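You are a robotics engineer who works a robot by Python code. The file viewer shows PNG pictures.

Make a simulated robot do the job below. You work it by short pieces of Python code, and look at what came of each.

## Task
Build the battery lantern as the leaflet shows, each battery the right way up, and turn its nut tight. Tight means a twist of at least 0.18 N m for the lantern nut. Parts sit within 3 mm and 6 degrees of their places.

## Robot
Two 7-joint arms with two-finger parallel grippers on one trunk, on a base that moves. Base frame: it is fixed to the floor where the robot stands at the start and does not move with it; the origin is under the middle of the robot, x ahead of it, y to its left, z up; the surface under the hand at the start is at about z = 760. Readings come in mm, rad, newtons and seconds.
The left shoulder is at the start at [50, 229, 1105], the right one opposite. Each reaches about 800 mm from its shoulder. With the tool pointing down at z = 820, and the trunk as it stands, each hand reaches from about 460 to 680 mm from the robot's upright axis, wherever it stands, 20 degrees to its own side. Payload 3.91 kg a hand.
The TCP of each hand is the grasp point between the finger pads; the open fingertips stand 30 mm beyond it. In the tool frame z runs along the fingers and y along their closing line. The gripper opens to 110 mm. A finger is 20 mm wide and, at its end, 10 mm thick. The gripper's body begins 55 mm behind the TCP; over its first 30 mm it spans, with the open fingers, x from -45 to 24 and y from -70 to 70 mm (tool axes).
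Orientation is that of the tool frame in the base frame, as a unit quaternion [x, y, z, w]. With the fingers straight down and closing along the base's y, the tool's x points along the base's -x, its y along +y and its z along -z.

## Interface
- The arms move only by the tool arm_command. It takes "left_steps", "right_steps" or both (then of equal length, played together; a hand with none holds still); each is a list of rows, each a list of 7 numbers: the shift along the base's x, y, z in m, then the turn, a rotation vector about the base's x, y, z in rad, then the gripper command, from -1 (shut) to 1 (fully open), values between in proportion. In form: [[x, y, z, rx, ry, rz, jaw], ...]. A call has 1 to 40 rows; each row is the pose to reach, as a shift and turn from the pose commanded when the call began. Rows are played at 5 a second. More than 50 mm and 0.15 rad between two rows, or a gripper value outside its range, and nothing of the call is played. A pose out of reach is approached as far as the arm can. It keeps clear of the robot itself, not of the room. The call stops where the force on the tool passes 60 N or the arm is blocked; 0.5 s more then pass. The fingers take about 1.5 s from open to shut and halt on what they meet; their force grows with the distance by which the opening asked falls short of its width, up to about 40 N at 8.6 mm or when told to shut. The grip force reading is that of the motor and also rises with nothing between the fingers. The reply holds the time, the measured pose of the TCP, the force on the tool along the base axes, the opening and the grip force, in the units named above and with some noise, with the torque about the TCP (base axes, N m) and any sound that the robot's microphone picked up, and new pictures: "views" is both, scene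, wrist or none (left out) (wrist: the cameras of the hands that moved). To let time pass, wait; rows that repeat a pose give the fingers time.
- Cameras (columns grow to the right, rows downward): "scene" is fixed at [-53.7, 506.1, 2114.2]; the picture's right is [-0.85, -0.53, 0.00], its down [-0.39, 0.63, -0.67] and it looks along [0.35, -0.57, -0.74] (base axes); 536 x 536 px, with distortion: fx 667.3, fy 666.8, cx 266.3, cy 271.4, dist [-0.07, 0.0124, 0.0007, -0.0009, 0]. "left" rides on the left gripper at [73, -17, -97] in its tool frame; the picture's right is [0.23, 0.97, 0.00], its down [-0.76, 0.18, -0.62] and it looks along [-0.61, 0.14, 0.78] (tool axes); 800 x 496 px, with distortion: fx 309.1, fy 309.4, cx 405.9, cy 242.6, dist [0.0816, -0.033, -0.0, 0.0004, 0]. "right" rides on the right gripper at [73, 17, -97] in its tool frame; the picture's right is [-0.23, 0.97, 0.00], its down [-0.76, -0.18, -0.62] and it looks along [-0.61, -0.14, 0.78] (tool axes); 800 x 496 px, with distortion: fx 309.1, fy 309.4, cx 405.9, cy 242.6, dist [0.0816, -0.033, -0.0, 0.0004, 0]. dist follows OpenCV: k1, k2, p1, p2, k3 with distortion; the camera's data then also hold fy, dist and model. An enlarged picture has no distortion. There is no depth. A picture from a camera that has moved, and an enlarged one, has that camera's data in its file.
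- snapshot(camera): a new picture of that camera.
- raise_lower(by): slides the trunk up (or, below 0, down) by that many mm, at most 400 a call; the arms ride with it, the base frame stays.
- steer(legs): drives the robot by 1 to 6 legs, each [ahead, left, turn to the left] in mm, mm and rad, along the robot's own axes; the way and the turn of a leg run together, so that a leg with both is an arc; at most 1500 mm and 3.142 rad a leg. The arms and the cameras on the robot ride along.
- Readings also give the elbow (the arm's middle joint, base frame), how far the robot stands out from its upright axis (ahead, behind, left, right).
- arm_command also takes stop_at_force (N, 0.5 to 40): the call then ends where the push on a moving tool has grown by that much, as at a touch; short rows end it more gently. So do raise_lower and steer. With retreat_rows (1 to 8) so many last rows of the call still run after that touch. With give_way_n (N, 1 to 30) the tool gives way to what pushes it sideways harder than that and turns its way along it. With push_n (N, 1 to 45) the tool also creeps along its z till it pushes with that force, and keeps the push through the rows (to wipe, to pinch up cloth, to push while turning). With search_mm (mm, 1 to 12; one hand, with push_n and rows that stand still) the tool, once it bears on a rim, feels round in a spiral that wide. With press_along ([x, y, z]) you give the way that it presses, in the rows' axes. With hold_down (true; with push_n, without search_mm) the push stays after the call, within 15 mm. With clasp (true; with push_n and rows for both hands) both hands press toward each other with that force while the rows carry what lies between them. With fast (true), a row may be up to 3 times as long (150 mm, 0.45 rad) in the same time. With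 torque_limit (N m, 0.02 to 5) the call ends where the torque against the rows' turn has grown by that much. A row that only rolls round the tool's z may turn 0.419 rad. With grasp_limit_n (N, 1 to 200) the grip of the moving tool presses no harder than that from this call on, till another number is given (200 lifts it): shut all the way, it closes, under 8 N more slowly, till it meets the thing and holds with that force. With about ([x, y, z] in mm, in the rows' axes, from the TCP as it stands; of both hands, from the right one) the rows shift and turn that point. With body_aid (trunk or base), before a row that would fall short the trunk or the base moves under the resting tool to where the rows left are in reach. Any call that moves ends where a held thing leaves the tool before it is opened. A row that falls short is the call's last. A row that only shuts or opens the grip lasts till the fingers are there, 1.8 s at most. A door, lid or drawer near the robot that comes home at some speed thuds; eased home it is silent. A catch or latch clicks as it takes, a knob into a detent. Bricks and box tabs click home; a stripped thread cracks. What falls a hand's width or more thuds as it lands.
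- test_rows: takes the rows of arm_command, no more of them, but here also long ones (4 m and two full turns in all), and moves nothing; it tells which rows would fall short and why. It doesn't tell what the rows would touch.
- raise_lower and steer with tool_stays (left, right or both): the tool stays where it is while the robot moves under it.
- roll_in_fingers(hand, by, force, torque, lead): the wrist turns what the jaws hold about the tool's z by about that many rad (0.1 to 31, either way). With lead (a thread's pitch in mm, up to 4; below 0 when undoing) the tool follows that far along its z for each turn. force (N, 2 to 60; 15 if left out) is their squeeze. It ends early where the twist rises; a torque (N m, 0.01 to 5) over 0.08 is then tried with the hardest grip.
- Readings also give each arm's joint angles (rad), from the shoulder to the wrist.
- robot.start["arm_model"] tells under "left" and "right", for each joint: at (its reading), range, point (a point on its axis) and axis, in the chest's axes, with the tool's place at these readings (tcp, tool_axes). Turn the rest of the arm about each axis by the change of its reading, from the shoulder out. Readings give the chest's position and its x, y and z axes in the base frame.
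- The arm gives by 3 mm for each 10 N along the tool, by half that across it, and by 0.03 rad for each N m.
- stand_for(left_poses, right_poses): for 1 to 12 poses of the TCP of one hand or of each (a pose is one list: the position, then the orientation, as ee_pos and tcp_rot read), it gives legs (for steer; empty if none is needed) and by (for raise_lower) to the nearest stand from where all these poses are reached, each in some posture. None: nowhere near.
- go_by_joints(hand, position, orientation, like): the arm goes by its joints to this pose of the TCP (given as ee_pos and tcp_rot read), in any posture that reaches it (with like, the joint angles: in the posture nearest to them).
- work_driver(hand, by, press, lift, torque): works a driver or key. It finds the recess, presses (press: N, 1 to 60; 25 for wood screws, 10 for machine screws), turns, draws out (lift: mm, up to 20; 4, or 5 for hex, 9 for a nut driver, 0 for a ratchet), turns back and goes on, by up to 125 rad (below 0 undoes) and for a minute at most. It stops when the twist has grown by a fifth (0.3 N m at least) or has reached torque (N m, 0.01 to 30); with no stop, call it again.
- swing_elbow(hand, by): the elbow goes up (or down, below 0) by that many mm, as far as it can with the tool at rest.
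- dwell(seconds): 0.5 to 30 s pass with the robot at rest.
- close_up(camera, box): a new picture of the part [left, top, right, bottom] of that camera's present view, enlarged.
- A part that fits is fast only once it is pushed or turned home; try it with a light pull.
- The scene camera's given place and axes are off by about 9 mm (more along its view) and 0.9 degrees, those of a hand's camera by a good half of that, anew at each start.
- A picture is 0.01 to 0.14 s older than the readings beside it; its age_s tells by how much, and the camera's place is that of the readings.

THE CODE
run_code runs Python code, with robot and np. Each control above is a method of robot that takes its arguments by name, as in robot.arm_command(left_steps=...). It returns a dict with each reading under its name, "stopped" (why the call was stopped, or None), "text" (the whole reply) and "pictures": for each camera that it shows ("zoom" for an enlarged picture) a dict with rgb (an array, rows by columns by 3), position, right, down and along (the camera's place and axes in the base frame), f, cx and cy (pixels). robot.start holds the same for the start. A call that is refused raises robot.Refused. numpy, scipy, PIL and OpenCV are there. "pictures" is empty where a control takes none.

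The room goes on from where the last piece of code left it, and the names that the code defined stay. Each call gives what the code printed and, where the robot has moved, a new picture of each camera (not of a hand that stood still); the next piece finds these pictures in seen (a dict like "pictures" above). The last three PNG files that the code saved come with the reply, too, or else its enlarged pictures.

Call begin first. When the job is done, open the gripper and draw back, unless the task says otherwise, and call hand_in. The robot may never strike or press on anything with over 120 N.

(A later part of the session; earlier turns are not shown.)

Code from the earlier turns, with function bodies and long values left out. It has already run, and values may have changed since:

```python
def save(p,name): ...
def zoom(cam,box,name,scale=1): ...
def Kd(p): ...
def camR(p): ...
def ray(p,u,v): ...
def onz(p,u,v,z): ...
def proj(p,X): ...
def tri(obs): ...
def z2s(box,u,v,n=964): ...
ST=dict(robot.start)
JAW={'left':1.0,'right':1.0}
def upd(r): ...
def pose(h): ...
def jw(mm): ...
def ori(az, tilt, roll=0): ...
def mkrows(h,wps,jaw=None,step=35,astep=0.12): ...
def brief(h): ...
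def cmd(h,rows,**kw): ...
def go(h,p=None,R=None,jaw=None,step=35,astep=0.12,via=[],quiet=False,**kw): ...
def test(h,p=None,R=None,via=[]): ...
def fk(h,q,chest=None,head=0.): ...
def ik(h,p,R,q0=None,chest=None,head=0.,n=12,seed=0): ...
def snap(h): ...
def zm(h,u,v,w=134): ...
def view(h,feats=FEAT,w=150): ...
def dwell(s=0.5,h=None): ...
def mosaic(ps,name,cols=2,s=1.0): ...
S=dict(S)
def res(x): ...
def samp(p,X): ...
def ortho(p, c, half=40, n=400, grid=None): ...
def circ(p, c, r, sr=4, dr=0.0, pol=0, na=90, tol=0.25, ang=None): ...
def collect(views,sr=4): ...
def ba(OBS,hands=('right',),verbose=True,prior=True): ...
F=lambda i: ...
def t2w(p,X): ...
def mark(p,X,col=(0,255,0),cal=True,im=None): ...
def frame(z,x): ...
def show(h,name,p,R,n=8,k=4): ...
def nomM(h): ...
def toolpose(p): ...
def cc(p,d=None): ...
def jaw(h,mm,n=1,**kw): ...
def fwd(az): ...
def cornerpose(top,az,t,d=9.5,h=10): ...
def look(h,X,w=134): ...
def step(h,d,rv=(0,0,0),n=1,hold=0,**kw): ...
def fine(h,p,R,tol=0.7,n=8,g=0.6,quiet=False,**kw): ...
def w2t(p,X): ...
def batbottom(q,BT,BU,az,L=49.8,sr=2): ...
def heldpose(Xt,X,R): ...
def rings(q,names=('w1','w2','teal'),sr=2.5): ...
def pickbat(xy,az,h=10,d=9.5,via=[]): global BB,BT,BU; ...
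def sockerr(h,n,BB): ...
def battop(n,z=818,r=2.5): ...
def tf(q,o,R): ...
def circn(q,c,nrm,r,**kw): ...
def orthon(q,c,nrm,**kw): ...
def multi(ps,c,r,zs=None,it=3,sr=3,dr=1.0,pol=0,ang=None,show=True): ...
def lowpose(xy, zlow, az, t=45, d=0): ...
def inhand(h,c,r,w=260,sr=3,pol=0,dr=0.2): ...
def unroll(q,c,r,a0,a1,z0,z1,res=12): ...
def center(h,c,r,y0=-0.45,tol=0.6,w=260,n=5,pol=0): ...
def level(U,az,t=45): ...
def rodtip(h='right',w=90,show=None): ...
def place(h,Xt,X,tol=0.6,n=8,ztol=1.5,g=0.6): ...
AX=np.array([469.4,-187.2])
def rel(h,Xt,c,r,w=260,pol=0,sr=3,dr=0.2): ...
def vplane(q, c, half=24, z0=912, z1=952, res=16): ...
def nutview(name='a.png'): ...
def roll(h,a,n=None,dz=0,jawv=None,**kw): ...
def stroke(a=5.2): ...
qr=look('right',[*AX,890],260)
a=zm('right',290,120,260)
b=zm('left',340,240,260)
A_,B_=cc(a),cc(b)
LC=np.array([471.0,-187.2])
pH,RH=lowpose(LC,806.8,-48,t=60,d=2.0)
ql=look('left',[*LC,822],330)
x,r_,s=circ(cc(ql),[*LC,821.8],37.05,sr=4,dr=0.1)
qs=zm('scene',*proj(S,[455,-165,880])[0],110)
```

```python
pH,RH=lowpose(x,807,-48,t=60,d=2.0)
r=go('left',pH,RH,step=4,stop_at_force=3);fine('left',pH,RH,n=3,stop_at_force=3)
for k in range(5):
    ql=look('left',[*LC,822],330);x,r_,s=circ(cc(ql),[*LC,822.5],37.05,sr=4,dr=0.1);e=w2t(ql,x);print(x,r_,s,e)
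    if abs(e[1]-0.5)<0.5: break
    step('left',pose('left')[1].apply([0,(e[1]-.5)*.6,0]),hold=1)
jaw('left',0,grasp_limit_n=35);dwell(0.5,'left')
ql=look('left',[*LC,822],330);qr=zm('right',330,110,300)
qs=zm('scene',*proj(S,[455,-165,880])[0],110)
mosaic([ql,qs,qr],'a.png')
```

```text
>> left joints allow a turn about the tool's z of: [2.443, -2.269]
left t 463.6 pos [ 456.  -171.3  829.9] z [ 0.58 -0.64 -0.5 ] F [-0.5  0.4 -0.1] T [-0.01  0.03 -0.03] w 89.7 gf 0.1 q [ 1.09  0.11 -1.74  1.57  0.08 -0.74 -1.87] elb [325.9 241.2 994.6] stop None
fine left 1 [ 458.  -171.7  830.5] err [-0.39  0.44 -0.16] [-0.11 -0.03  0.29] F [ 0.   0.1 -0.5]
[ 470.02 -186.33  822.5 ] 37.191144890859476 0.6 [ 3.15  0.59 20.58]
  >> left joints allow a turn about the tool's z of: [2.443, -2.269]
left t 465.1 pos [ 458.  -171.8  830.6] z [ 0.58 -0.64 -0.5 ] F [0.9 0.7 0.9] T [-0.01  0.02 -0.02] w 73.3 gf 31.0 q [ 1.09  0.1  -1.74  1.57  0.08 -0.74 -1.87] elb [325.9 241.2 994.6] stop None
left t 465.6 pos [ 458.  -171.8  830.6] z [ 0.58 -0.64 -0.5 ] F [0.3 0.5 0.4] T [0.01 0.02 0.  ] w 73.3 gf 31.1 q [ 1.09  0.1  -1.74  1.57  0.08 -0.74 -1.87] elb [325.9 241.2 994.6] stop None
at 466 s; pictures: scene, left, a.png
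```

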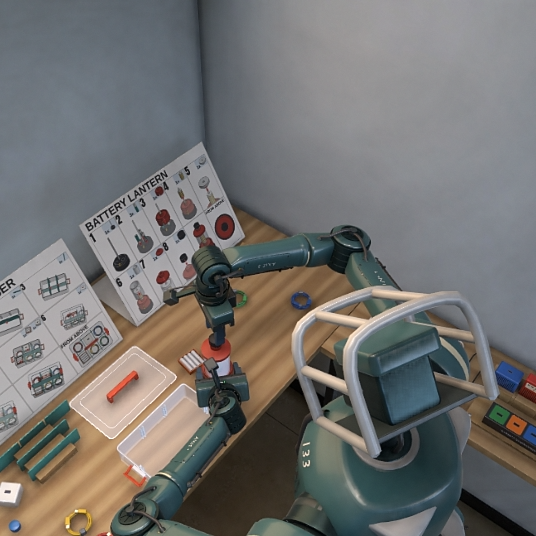

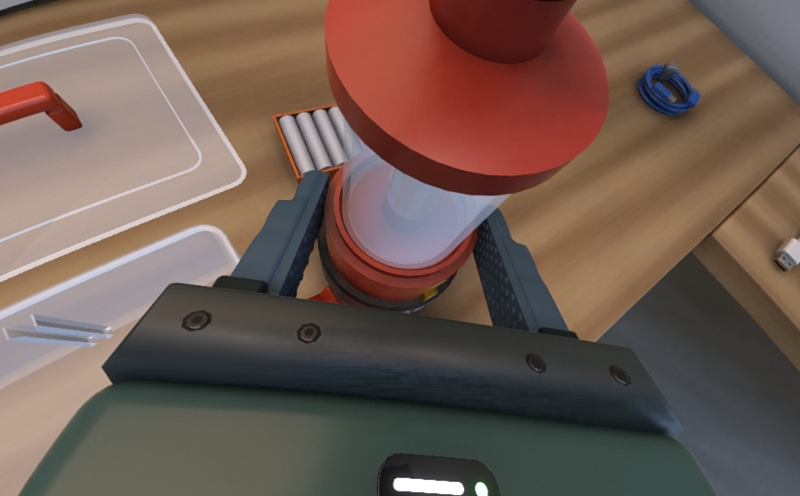

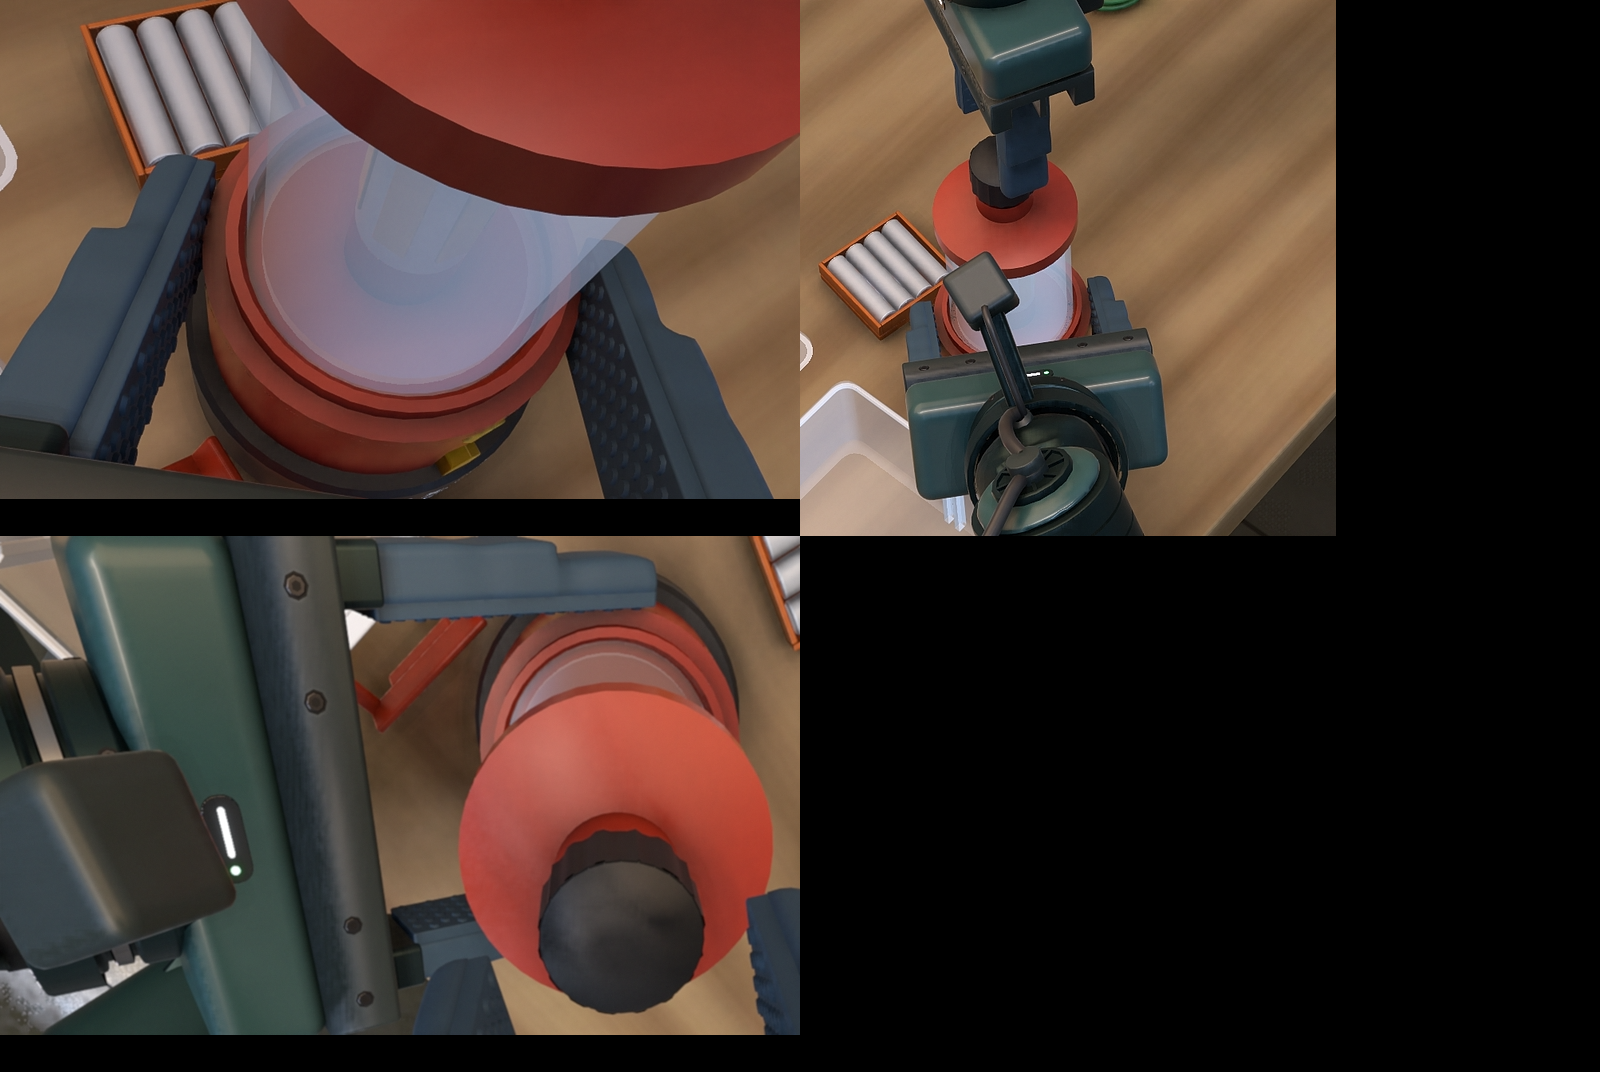

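```python
def nutc(z=941.0):
    q=look('right',[471,-187,z],200);x,r_,s=circ(cc(q),[471,-187,z],14.72,sr=4,dr=0.2);e=w2t(q,x);print('nut',x,round(r_,2),round(s,2),'in tool',e);return x,e,q
x,e,q=nutc()
Rv=ori(57,0,180);p=np.array([x[0],x[1],957.0])
r=go('right',p,Rv,step=5,stop_at_force=3)
for k in range(6):
    x,e,q=nutc()
    if abs(e[0]+0.2)<0.5 and abs(e[1]+0.45)<0.5: break
    step('right',pose('right')[1].apply([(e[0]+.2)*.6,(e[1]+.45)*.6,0]),hold=1)
brief('right');brief('left')
r=upd(robot.roll_in_fingers(hand='right',by=12.0,force=15,lead=1.0));print(r['text'])
```

```text
nut [ 471.73 -187.02  941.  ] 14.66 0.82 in tool [ 0.75 -0.82 42.92]
  >> right joints allow a turn about the tool's z of: [2.967, -2.967]
right t 467.2 pos [ 471.1 -185.3  957.7] z [-0. -0. -1.] F [ 0.3  0.4 -0.1] T [-0.02 -0.04  0.01] w 40.3 gf 0.2 q [ 1.4   0.73 -1.31  1.74 -1.68  1.73 -0.01] elb [ 293.2 -422.5 1101.6] stop None
nut [ 471.26 -186.83  941.  ] 14.72 0.78 in tool [-1.02  0.56 15.7 ]
nut [ 471.22 -186.76  941.  ] 14.74 0.79 in tool [-0.68 -0.36 15.91]
right t 467.7 pos [ 471.6 -186.3  957.6] z [ 0.  0. -1.] F [ 0.4 -0.4 -0.1] T [-0.01 -0.01 -0.01] w 40.3 gf 0.1 q [ 1.4   0.73 -1.31  1.74 -1.68  1.73 -0.02] elb [ 291.5 -422.3 1100.8] stop None
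left t 467.7 pos [ 458.  -171.8  830.6] z [ 0.58 -0.64 -0.5 ] F [ 0.4 -0.3  0.2] T [-0.02 -0.03 -0.02] w 73.3 gf 31.9 q [ 1.09  0.1  -1.74  1.57  0.08 -0.74 -1.87] elb [325.9 241.2 994.6] stop None
time_s: 509.0
left_ee_pos: [458.1, -171.8, 830.6]
left_tcp_rot: [0.792, -0.35, 0.458, 0.203]
left_wrist_force: [0.1, -0.2, -0.5]
left_mean force: [0.37, 0.08, 0.31]
left_ft_torque: [0.0, 0.01, 0.02]
left_grip_width: 73.3
left_gripper_force: 31.0
left_joint angles: [1.087, 0.103, -1.737, 1.562, 0.077, -0.738, -1.869]
left_elbow: [322.4, 239.8, 993.6]
right_ee_pos: [471.1, -186.0, 954.4]
right_tcp_rot: [-0.705, 0.709, 0.003, -0.002]
right_wrist_force: [0.0, -0.3, -0.1]
right_mean force: [-0.05, -0.2, -0.14]
right_ft_torque: [-0.01, -0.01, -0.03]
right_grip_width: 44.7
right_gripper_force: 0.1
right_joint angles: [1.208, 0.677, -1.068, 1.733, -1.808, 1.878, 2.529]
right_elbow: [290.9, -406.0, 1060.5]
trunk travel left (down, up): [-359.0, 144.0]
robot x, y, heading: [-0.0, -3.5, 0.005]
stands out: [529.0, 295.0, 296.0, 482.0]
chest position: [-0.6, 0.3, 1140.3]
chest axes: [[1.0, 0.0, 0.0], [0.0, 1.0, 0.0], [0.0, 0.0, 1.0]]
fingers rolled: 12.008
strokes: 5
at 509 s; pictures: scene, right, 1018_zoom.png, 1021_zoom.png, 1024_zoom.png
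```

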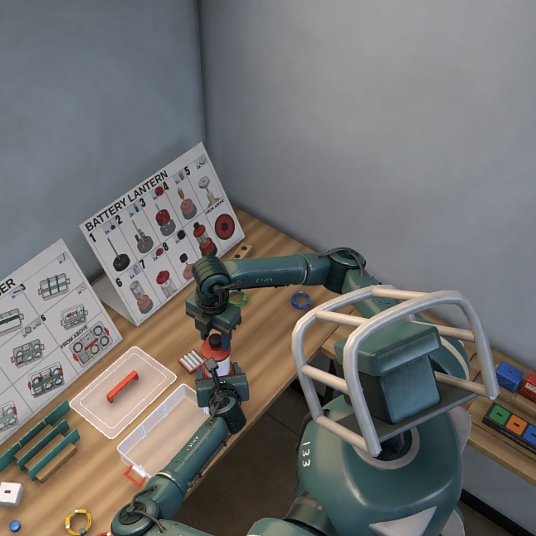

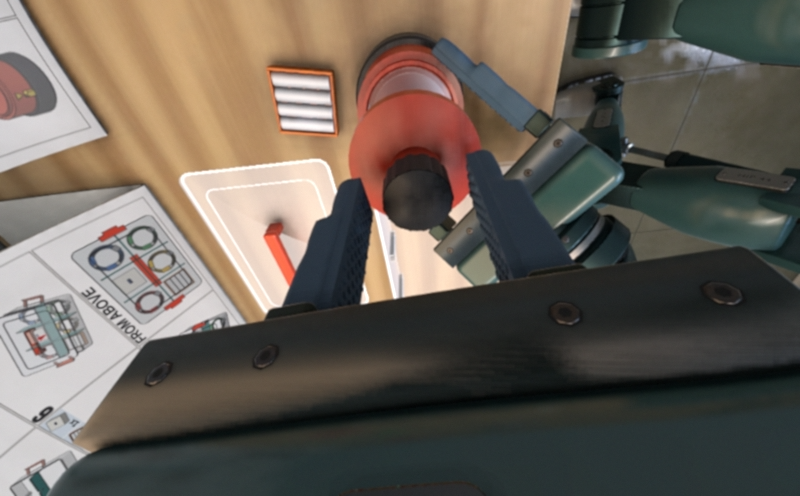

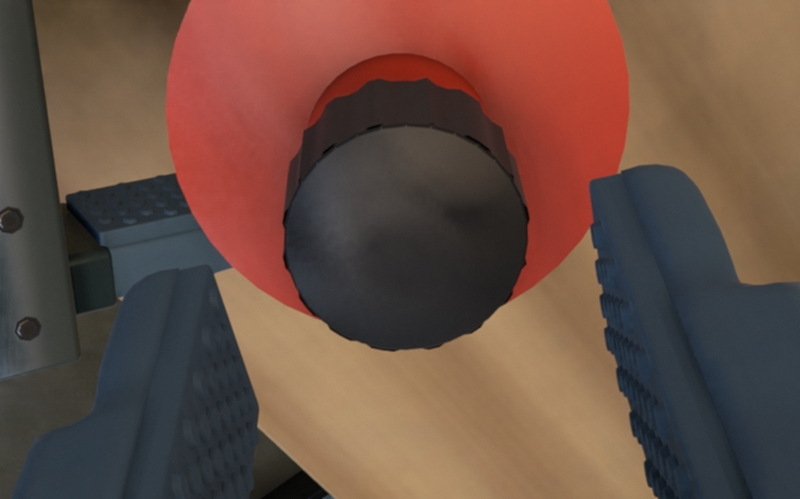

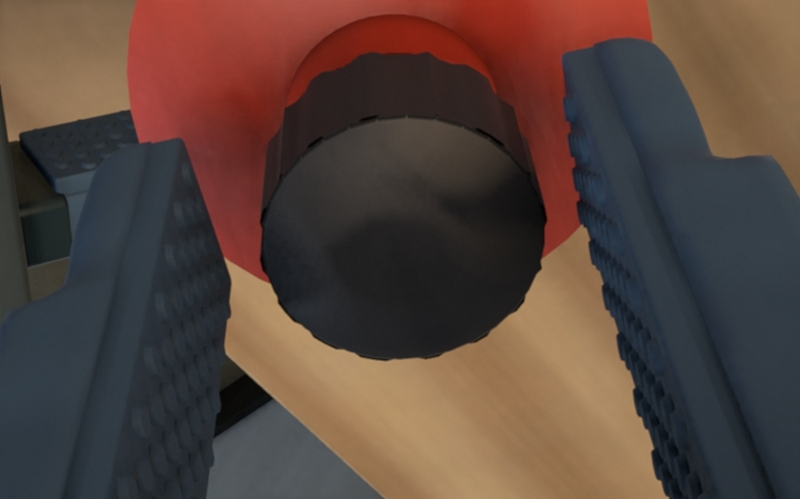

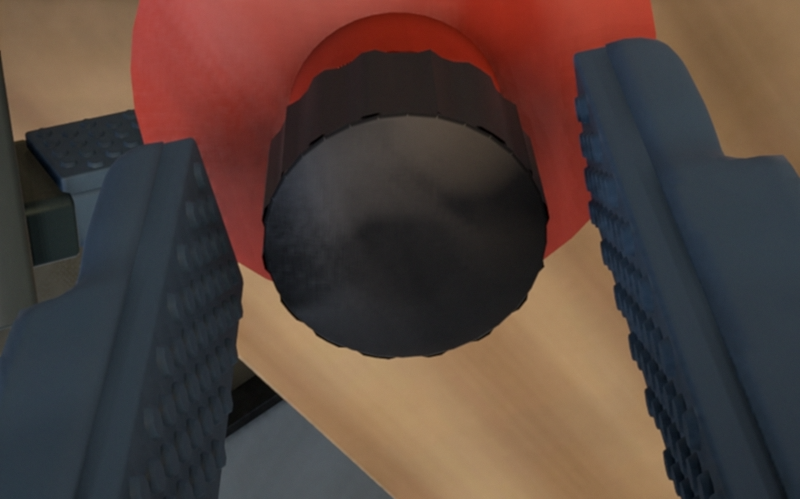

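```python
JAW['right']=jw(ST['right_grip_width'])
x,e,q=nutc(939.1)
r=upd(robot.roll_in_fingers(hand='right',by=14.0,force=15,lead=1.0,torque=0.28));print(r['text'])
JAW['right']=jw(ST['right_grip_width'])
ql=look('left',[*LC,822],330);qs=zm('scene',*proj(S,[455,-165,880])[0],110);q=look('right',[471,-187,925],230)
mosaic([ql,qs,q],'a.png')
```

```text
nut [ 471.62 -187.06  939.1 ] 14.67 0.61 in tool [ 0.31 -0.12 14.63]
time_s: 545.0
left_ee_pos: [457.9, -171.9, 830.6]
left_tcp_rot: [0.792, -0.35, 0.458, 0.203]
left_wrist_force: [0.0, -0.2, 0.3]
left_mean force: [0.05, -0.68, 0.0]
left_ft_torque: [-0.03, 0.01, 0.08]
left_grip_width: 73.3
left_gripper_force: 31.6
left_joint angles: [1.087, 0.103, -1.737, 1.562, 0.075, -0.74, -1.869]
left_elbow: [322.4, 239.8, 993.6]
right_ee_pos: [471.2, -186.9, 954.3]
right_tcp_rot: [0.949, -0.316, -0.008, 0.001]
right_wrist_force: [-0.3, -0.4, 0.4]
right_mean force: [0.04, 0.0, 0.11]
right_ft_torque: [0.07, 0.02, -0.04]
right_grip_width: 44.3
right_gripper_force: 0.0
right_joint angles: [1.237, 0.689, -1.114, 1.731, -1.778, 1.847, 1.599]
right_elbow: [289.7, -411.9, 1065.7]
trunk travel left (down, up): [-361.0, 142.0]
robot x, y, heading: [-0.0, -3.5, 0.005]
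stands out: [545.0, 295.0, 296.0, 484.0]
chest position: [-0.6, 0.3, 1140.3]
chest axes: [[1.0, 0.0, 0.0], [0.0, 1.0, 0.0001], [0.0, -0.0001, 1.0]]
fingers rolled: 5.184
strokes: 4
stopped: the twist at the wrist rose to the torque asked for
at 545 s; pictures: scene, right, a.png
```

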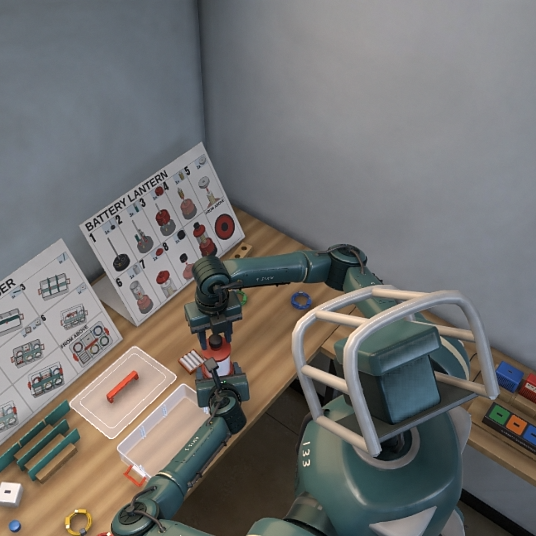

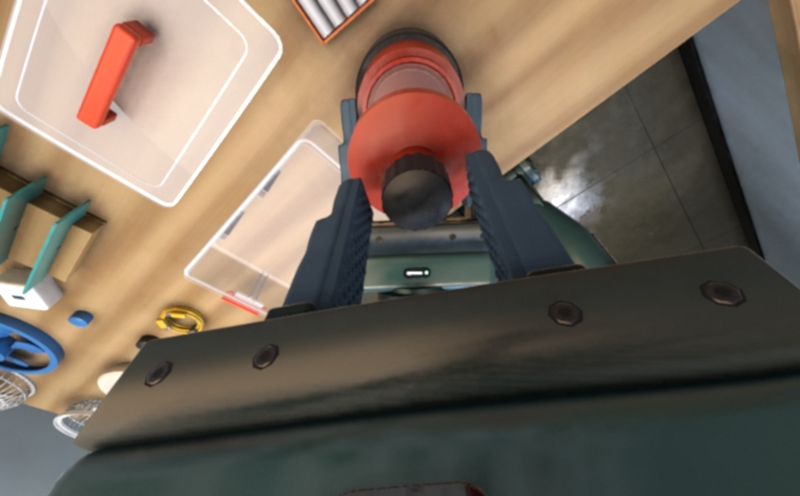

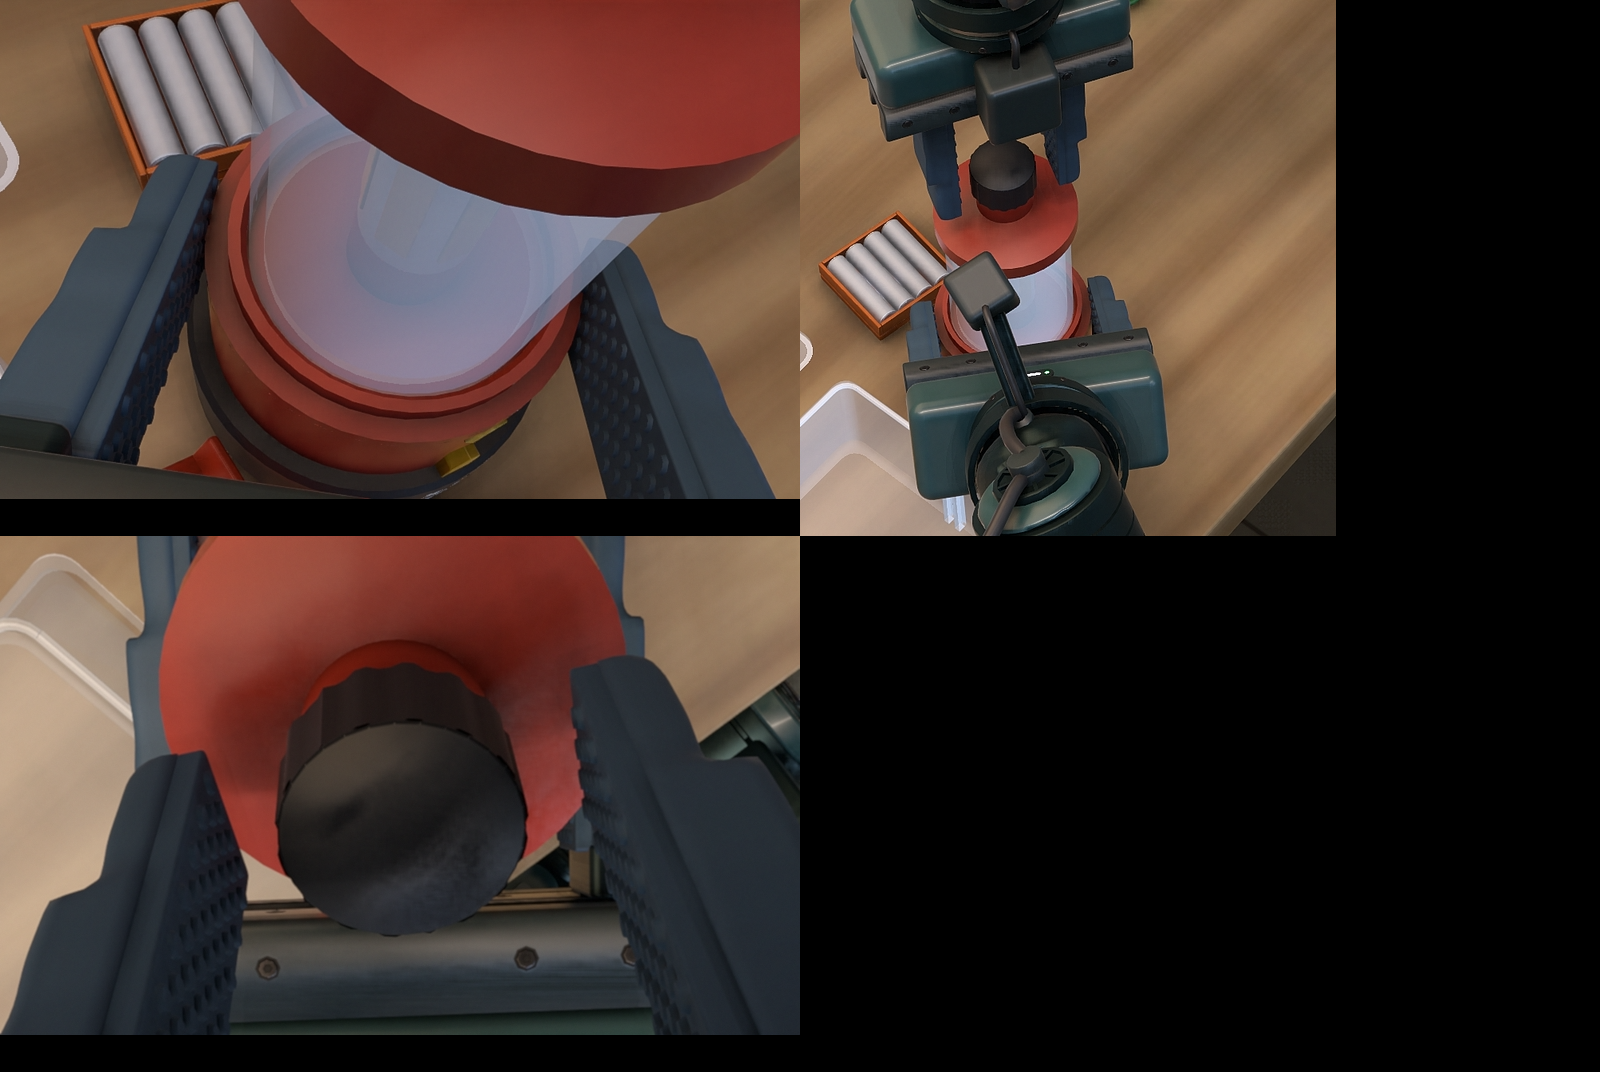

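```python
def meanT(n=6):
    T=[];
    for k in range(n):
        dwell(0.5);T.append(ST['right_ft_torque']+ST['left_ft_torque']+ST['right_wrist_force']+ST['left_wrist_force'])
    T=np.mean(T,0);d=(np.array([471.2,-186.9,830.6])-pose('left')[0])/1000
    tl=T[5]-np.cross(d,T[9:12])[2]
    az=np.degrees(np.arctan2(*pose('right')[1].as_matrix()[[1,0],0]))
    print('Tz right %.3f left(about axis) %.3f'%(T[2],tl),'Fr',T[6:9],'yaw %.2f'%az);return T[2],tl
t0=meanT()
jaw('right',0,grasp_limit_n=40);meanT(4)
qa=look('right',[471,-187,925],230)
for k in range(14):
    r=step('right',[0,0,0],[0,0,-0.012],hold=1);t=meanT(4)
    if 'sound' in r['text'] or r['stopped']: print(r['text'])
    if abs(t[0]-t0[0])>0.23: break
t=meanT(8)
qb=look('right',[471,-187,925],230);mosaic([qa,qb],'a.png')
```

```text
Tz right 0.020 left(about axis) 0.021 Fr [-0.28  0.33 -0.12] yaw -36.84
  >> right joints allow a turn about the tool's z of: [1.396, -4.538]
right t 548.8 pos [ 471.2 -186.8  954.3] z [-0.02  0.01 -1.  ] F [-0.6  0.1  0.5] T [ 0.03  0.01 -0.02] w 28.1 gf 39.9 q [ 1.24  0.69 -1.11  1.73 -1.78  1.85  1.6 ] elb [ 289.7 -411.9 1065.7] stop None
Tz right -0.003 left(about axis) 0.009 Fr [0.23 0.43 0.02] yaw -36.84
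Tz right 0.115 left(about axis) -0.113 Fr [ 0.5  -0.05  0.12] yaw -37.45
Tz right 0.128 left(about axis) -0.171 Fr [ 0.    0.08 -0.05] yaw -38.18
Tz right 0.112 left(about axis) -0.139 Fr [0.2  0.88 0.03] yaw -38.79
Tz right 0.125 left(about axis) -0.182 Fr [-0.3  -0.   -0.05] yaw -39.52
Tz right 0.133 left(about axis) -0.129 Fr [-0.25 -0.12 -0.07] yaw -39.88
Tz right 0.130 left(about axis) -0.166 Fr [ 0.47 -0.08  0.  ] yaw -40.86
Tz right 0.165 left(about axis) -0.197 Fr [-0.93  1.8   0.35] yaw -41.73
Tz right 0.138 left(about axis) -0.170 Fr [0.02 0.92 0.05] yaw -42.20
Tz right 0.128 left(about axis) -0.198 Fr [0.25 0.6  0.3 ] yaw -42.97
Tz right 0.117 left(about axis) -0.170 Fr [-0.33  0.38 -0.15] yaw -43.43
Tz right 0.130 left(about axis) -0.192 Fr [ 0.55 -0.07  0.28] yaw -44.31
Tz right 0.143 left(about axis) -0.160 Fr [-0.12 -0.27 -0.05] yaw -44.78
Tz right 0.133 left(about axis) -0.186 Fr [-0.15 -0.07 -0.1 ] yaw -45.65
Tz right 0.170 left(about axis) -0.198 Fr [1.85 0.52 0.12] yaw -46.41
Tz right 0.091 left(about axis) -0.094 Fr [ 1.06  0.61 -0.05] yaw -46.41
at 590 s; pictures: scene, right, a.png
```

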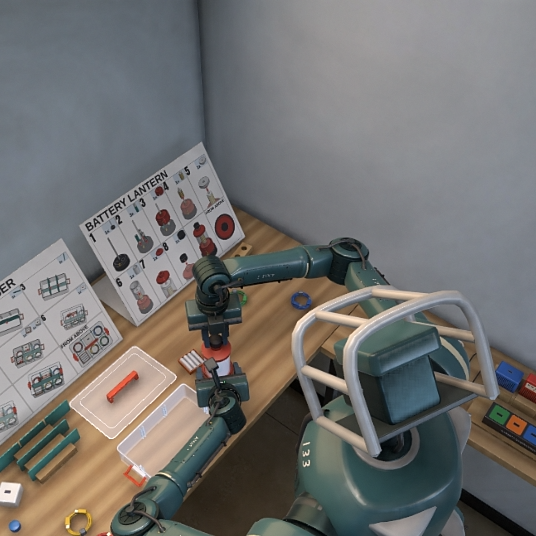

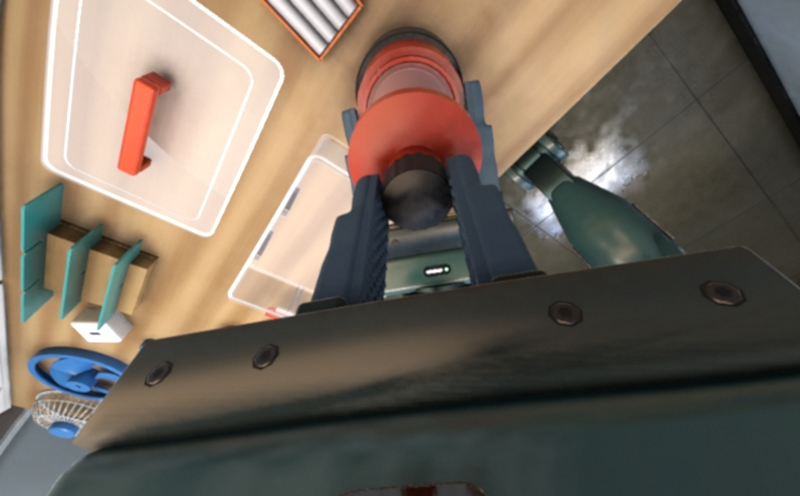

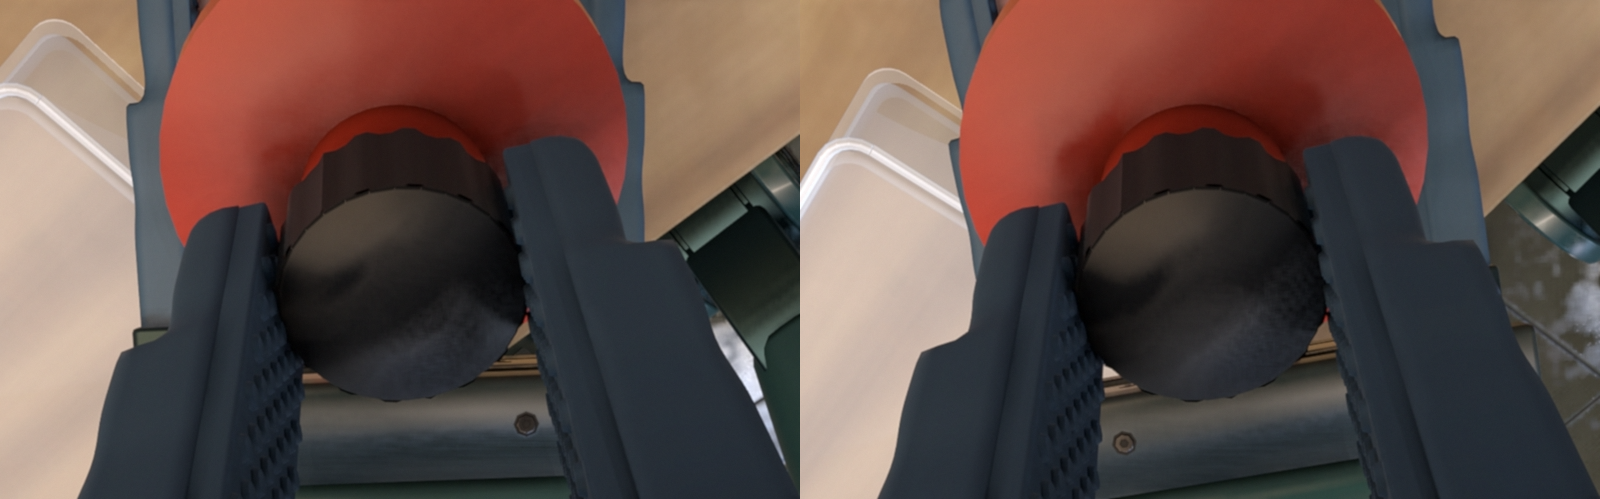

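```python
ql2=look('left',[*LC,822],330);mosaic([ql,ql2],'a.png')
def tw(a,n,lim):
    rows=[[0,0,0,0,0,float(-a*(i+1)/n),-1.0] for i in range(n)]
    r=cmd('right',rows,torque_limit=lim)
    az=np.degrees(np.arctan2(*pose('right')[1].as_matrix()[[1,0],0]))
    print('t',ST['time_s'],'yaw %.2f'%az,'Tr',ST['right_ft_torque'],'Tl',ST['left_ft_torque'],'z',ST['right_ee_pos'][2],r['stopped']);return r
for k in range(3):
    r=tw(0.06,3,0.25)
    if r['stopped']: break
```

```text
>> right joints allow a turn about the tool's z of: [1.222, -4.712]
t 591.5 yaw -49.39 Tr [0.0, -0.02, 0.33] Tl [0.02, -0.01, -0.27] z 954.3 None
  >> right joints allow a turn about the tool's z of: [1.047, -4.887]
t 592.5 yaw -52.72 Tr [0.01, 0.02, 0.32] Tl [-0.02, 0.02, -0.33] z 954.3 None
  >> right joints allow a turn about the tool's z of: [1.047, -4.887]
t 593.5 yaw -56.46 Tr [-0.02, 0.03, 0.31] Tl [-0.01, -0.01, -0.32] z 954.3 None
at 593 s; pictures: scene, right, a.png
```

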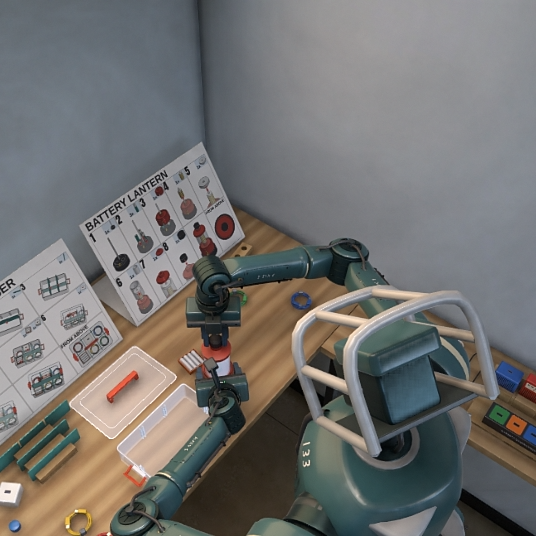

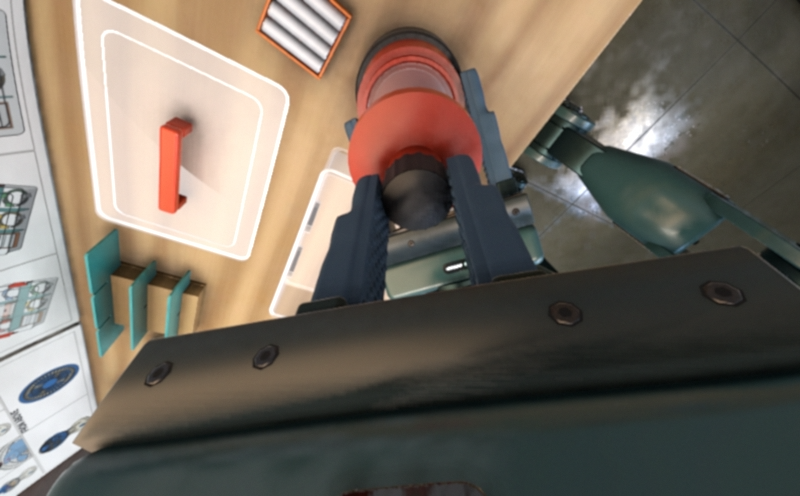

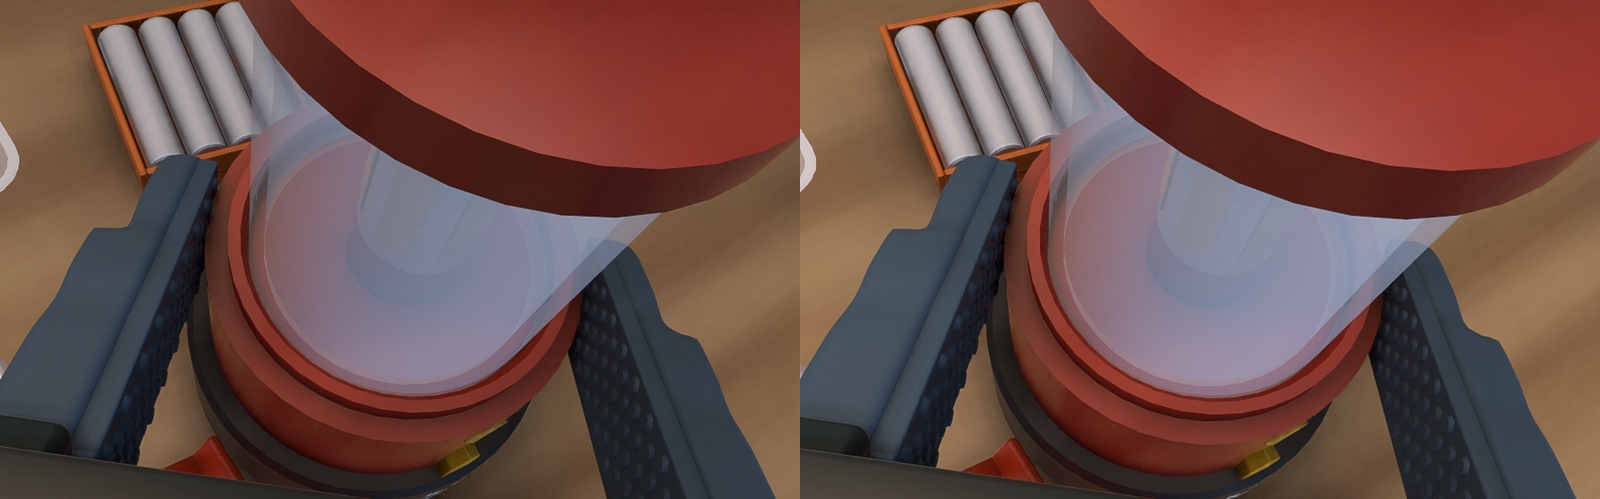

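```python
print(pose('right'), pose('left'), JAW)
r=jaw('right',44)
print(brief('right'))
r=step('right',[0,0,55],n=4)
print(brief('right')); print(brief('left'))
```

```text
(array([ 471. , -186.9,  954.3]), Rotation.from_matrix(array([[ 0.55, -0.83, -0.01],
                            [-0.83, -0.55,  0.01],
                            [-0.02,  0.  , -1.  ]]))) (array([ 457.9, -171.8,  830.6]), Rotation.from_matrix(array([[ 0.33, -0.75,  0.58],
                            [-0.37, -0.67, -0.65],
                            [ 0.87,  0.  , -0.5 ]]))) {'left': -1.0, 'right': -1.0}
  >> right joints allow a turn about the tool's z of: [1.047, -4.887]
right t 594.0 pos [ 471.1 -186.9  954.3] z [-0.01  0.01 -1.  ] F [-0.6  0.2  0.1] T [ 0.01 -0.02  0.03] w 44.1 gf 0.0 q [ 1.3   0.71 -1.19  1.74 -1.73  1.79  1.96] elb [ 288.6 -419.4 1080. ] stop None
right t 594.0 pos [ 471.1 -186.9  954.3] z [-0.01  0.01 -1.  ] F [-0.6  0.2  0.1] T [ 0.01 -0.02  0.03] w 44.1 gf 0.0 q [ 1.3   0.71 -1.19  1.74 -1.73  1.79  1.96] elb [ 288.6 -419.4 1080. ] stop None
None
right t 595.3 pos [ 470.4 -185.5 1009.1] z [-0.01  0.01 -1.  ] F [ 0.4 -0.3 -0.3] T [0.01 0.06 0.  ] w 44.1 gf 0.1 q [ 1.49  0.72 -1.28  1.72 -1.58  1.81  1.98] elb [ 292.2 -415.1 1127.2] stop None
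None
left t 595.3 pos [ 457.9 -171.9  830.6] z [ 0.58 -0.64 -0.5 ] F [ 1.1  0.7 -0.3] T [ 0.05 -0.02 -0.05] w 73.3 gf 30.8 q [ 1.09  0.1  -1.74  1.57  0.08 -0.74 -1.87] elb [322.9 238.7 990.3] stop None
None
at 595 s; pictures: scene, right
```

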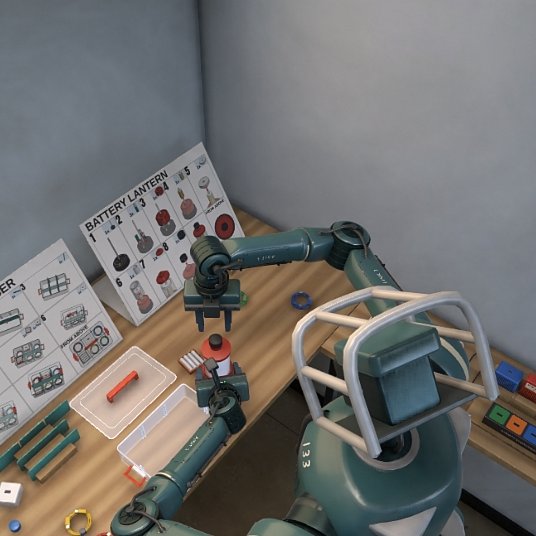

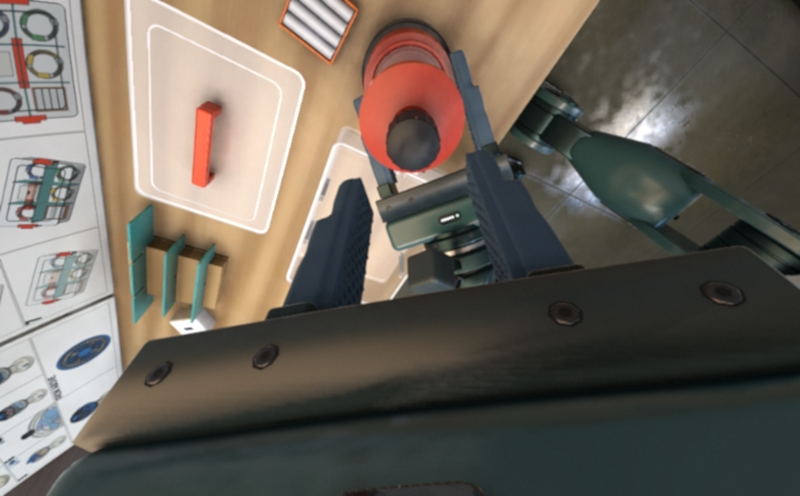

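```python
r=jaw('left',92)
print(pH, fwd(-48))
r=go('left',pH-fwd(-48)*15+np.array([0,0,10]),RH,stop_at_force=10)
r=go('left',pH-fwd(-48)*55+np.array([0,0,40]),RH,stop_at_force=10)
```

```text
>> left joints allow a turn about the tool's z of: [2.269, -2.269]
left t 595.8 pos [ 458.  -171.8  830.6] z [ 0.58 -0.64 -0.5 ] F [ 0.7 -0.4 -0.2] T [ 0.01  0.01 -0.01] w 92.5 gf 0.0 q [ 1.09  0.1  -1.74  1.57  0.08 -0.74 -1.87] elb [322.9 238.7 990.3] stop None
[ 458.39 -172.14  830.66] [ 0.67 -0.74  0.  ]
  >> left joints allow a turn about the tool's z of: [2.443, -2.443]
left t 597.0 pos [ 446.8 -162.4  840. ] z [ 0.58 -0.64 -0.5 ] F [-0.4  0.1 -0.8] T [ 0.02  0.01 -0.02] w 92.5 gf 0.0 q [ 1.1   0.14 -1.74  1.65  0.09 -0.79 -1.87] elb [325.9 255.  997.1] stop None
  >> left joints allow a turn about the tool's z of: [2.443, -2.618]
left t 599.5 pos [ 424.  -130.   870.8] z [ 0.58 -0.64 -0.5 ] F [ 0.2 -1.1 -0.3] T [0.02 0.   0.01] w 92.5 gf 0.1 q [ 1.15  0.26 -1.73  1.87  0.11 -0.88 -1.87] elb [ 327.7  289.4 1010.4] stop None
at 599 s; pictures: scene, left
```

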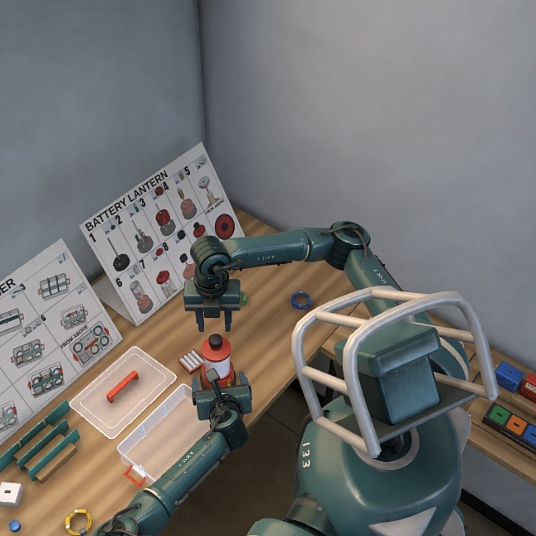

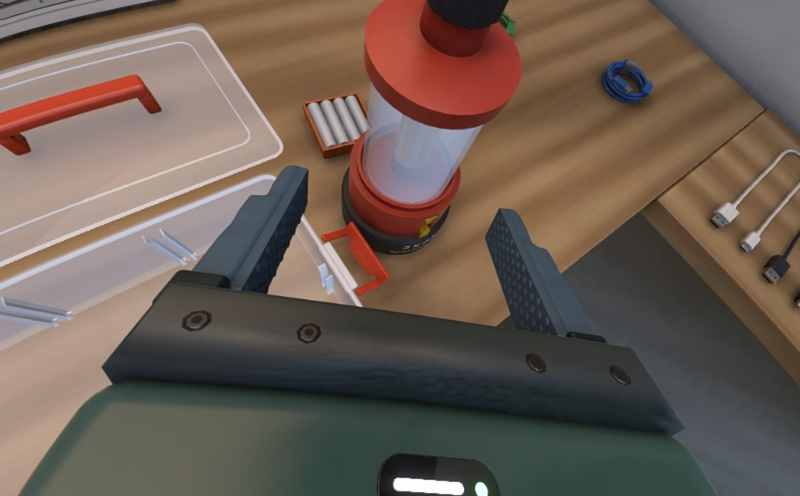

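```python
r=go('left',[400,-90,900],ori(-48,78,180))
q=snap('left')
import inspect
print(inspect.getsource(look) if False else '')
z=look('left',[471,-187,920],170)
```

```text
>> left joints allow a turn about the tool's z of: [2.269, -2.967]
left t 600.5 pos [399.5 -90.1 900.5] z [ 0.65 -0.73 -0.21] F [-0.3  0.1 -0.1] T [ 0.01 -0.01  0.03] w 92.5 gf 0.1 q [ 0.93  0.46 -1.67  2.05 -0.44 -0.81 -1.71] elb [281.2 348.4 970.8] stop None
at 600 s; pictures: scene, left, 1146_zoom.png
```

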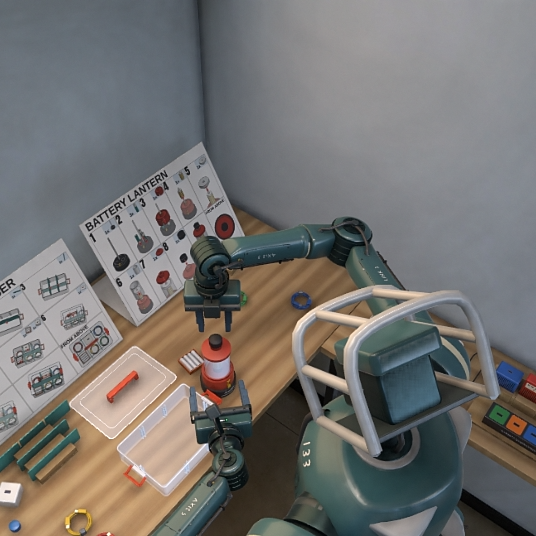

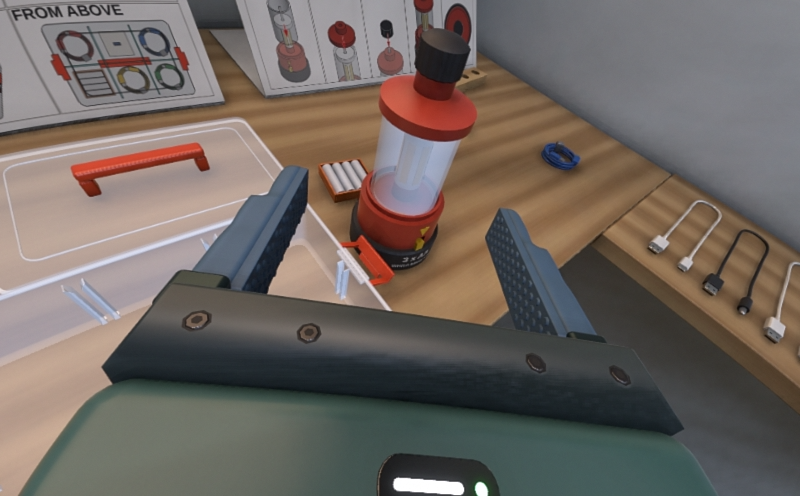

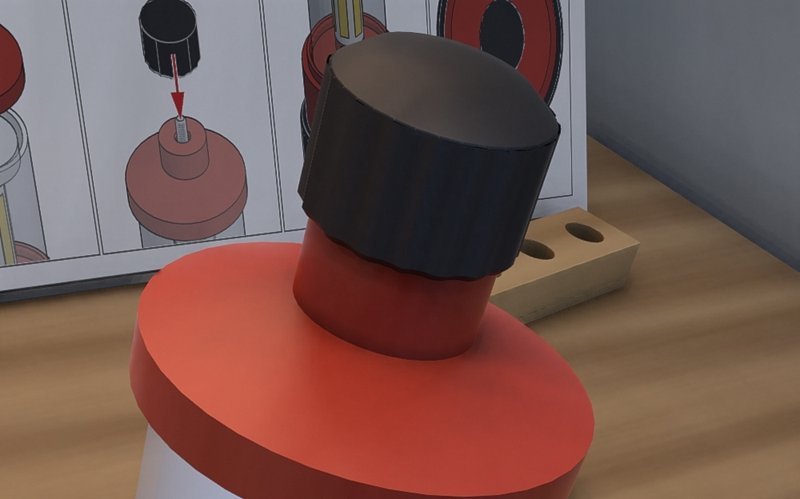

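```python
q=snap('left')
print(q['position'])
a=look('left',[471,-187,850],300)
b=look('left',[471,-187,790],130)
try:
    im=vplane(cc(z),[471,-187],z0=880,z1=960)
    print(type(im))
    mosaic([im],'a.png')
except Exception as e:
    print('err',e)
```

```text
[358.3 -19.7 991. ]
err operands could not be broadcast together with shapes (2,) (3,)
at 600 s; pictures: 1150_zoom.png, 1152_zoom.png
```

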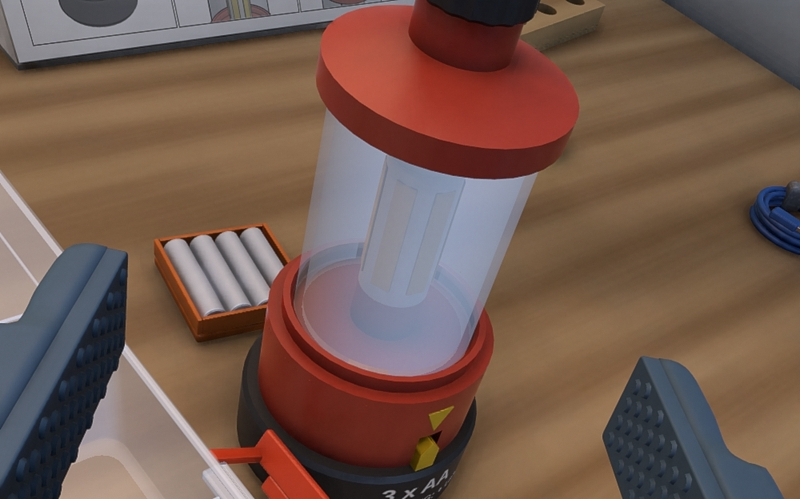

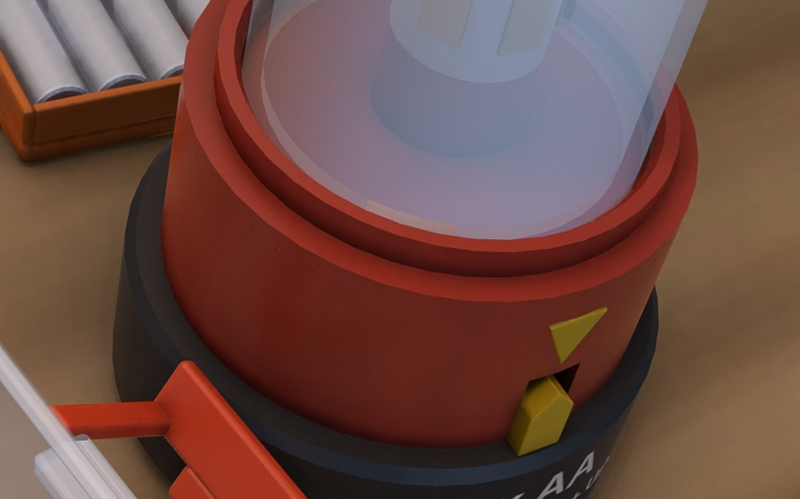

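```python
z=look('left',[471,-187,920],170)
try:
    im=vplane(cc(z),np.array([471,-187,0.]),z0=880,z1=960)
    print(type(im), getattr(im,'shape',None))
    mosaic([im],'a.png')
except Exception as e:
    print('err',e)
```

```text
<class 'tuple'> None
err 'tuple' object has no attribute '__array_interface__'
at 600 s; pictures: 1154_zoom.png
```

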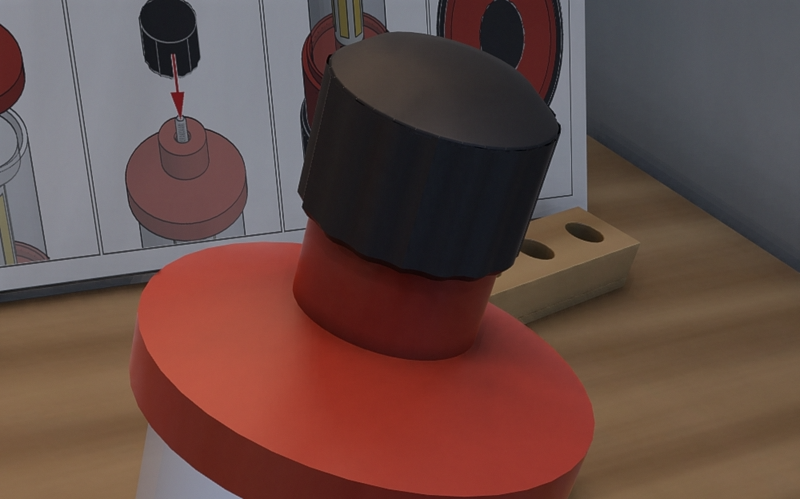

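```python
im=vplane(cc(z),np.array([471,-187,0.]),z0=880,z1=960)
print([ (type(x), getattr(x,'shape',None)) for x in im])
print(im[1:] if len(im)>1 else '')
mosaic([im[0]],'a.png')
c=cc(z)
def ray(c,u,v):
    d=np.array(c['along'])+np.array(c['right'])*(u-c['cx'])/c['f']+np.array(c['down'])*(v-c['cy'])/c['f']
    return np.array(c['position']),d/np.linalg.norm(d)
def hit_cyl(c,u,v,R,ax=np.array([471,-187.])):
    o,d=ray(c,u,v); oo=o[:2]-ax; A=d[:2]@d[:2]; B=2*oo@d[:2]; C=oo@oo-R*R
    D=B*B-4*A*C
    if D<0: return None
    t=(-B-np.sqrt(D))/(2*A); return o+t*d
for name,(u,v),Rr in [('boss base',(385,353),14),('nut lower edge',(400,271),16),('nut top edge',(430,141),16),('cap top edge',(340,463),35)]:
    print(name,hit_cyl(c,u,v,Rr))
```

```text
[(<class 'numpy.ndarray'>, (1281, 769, 3)), (<class 'numpy.ndarray'>, (3,))]
(array([-0.83, -0.56,  0.  ]),)
boss base [ 461.99 -176.29  912.14]
nut lower edge [ 461.71 -173.97  923.35]
nut top edge [ 462.38 -173.52  938.17]
cap top edge [ 451.63 -157.85  907.28]
at 600 s; pictures: a.png
```

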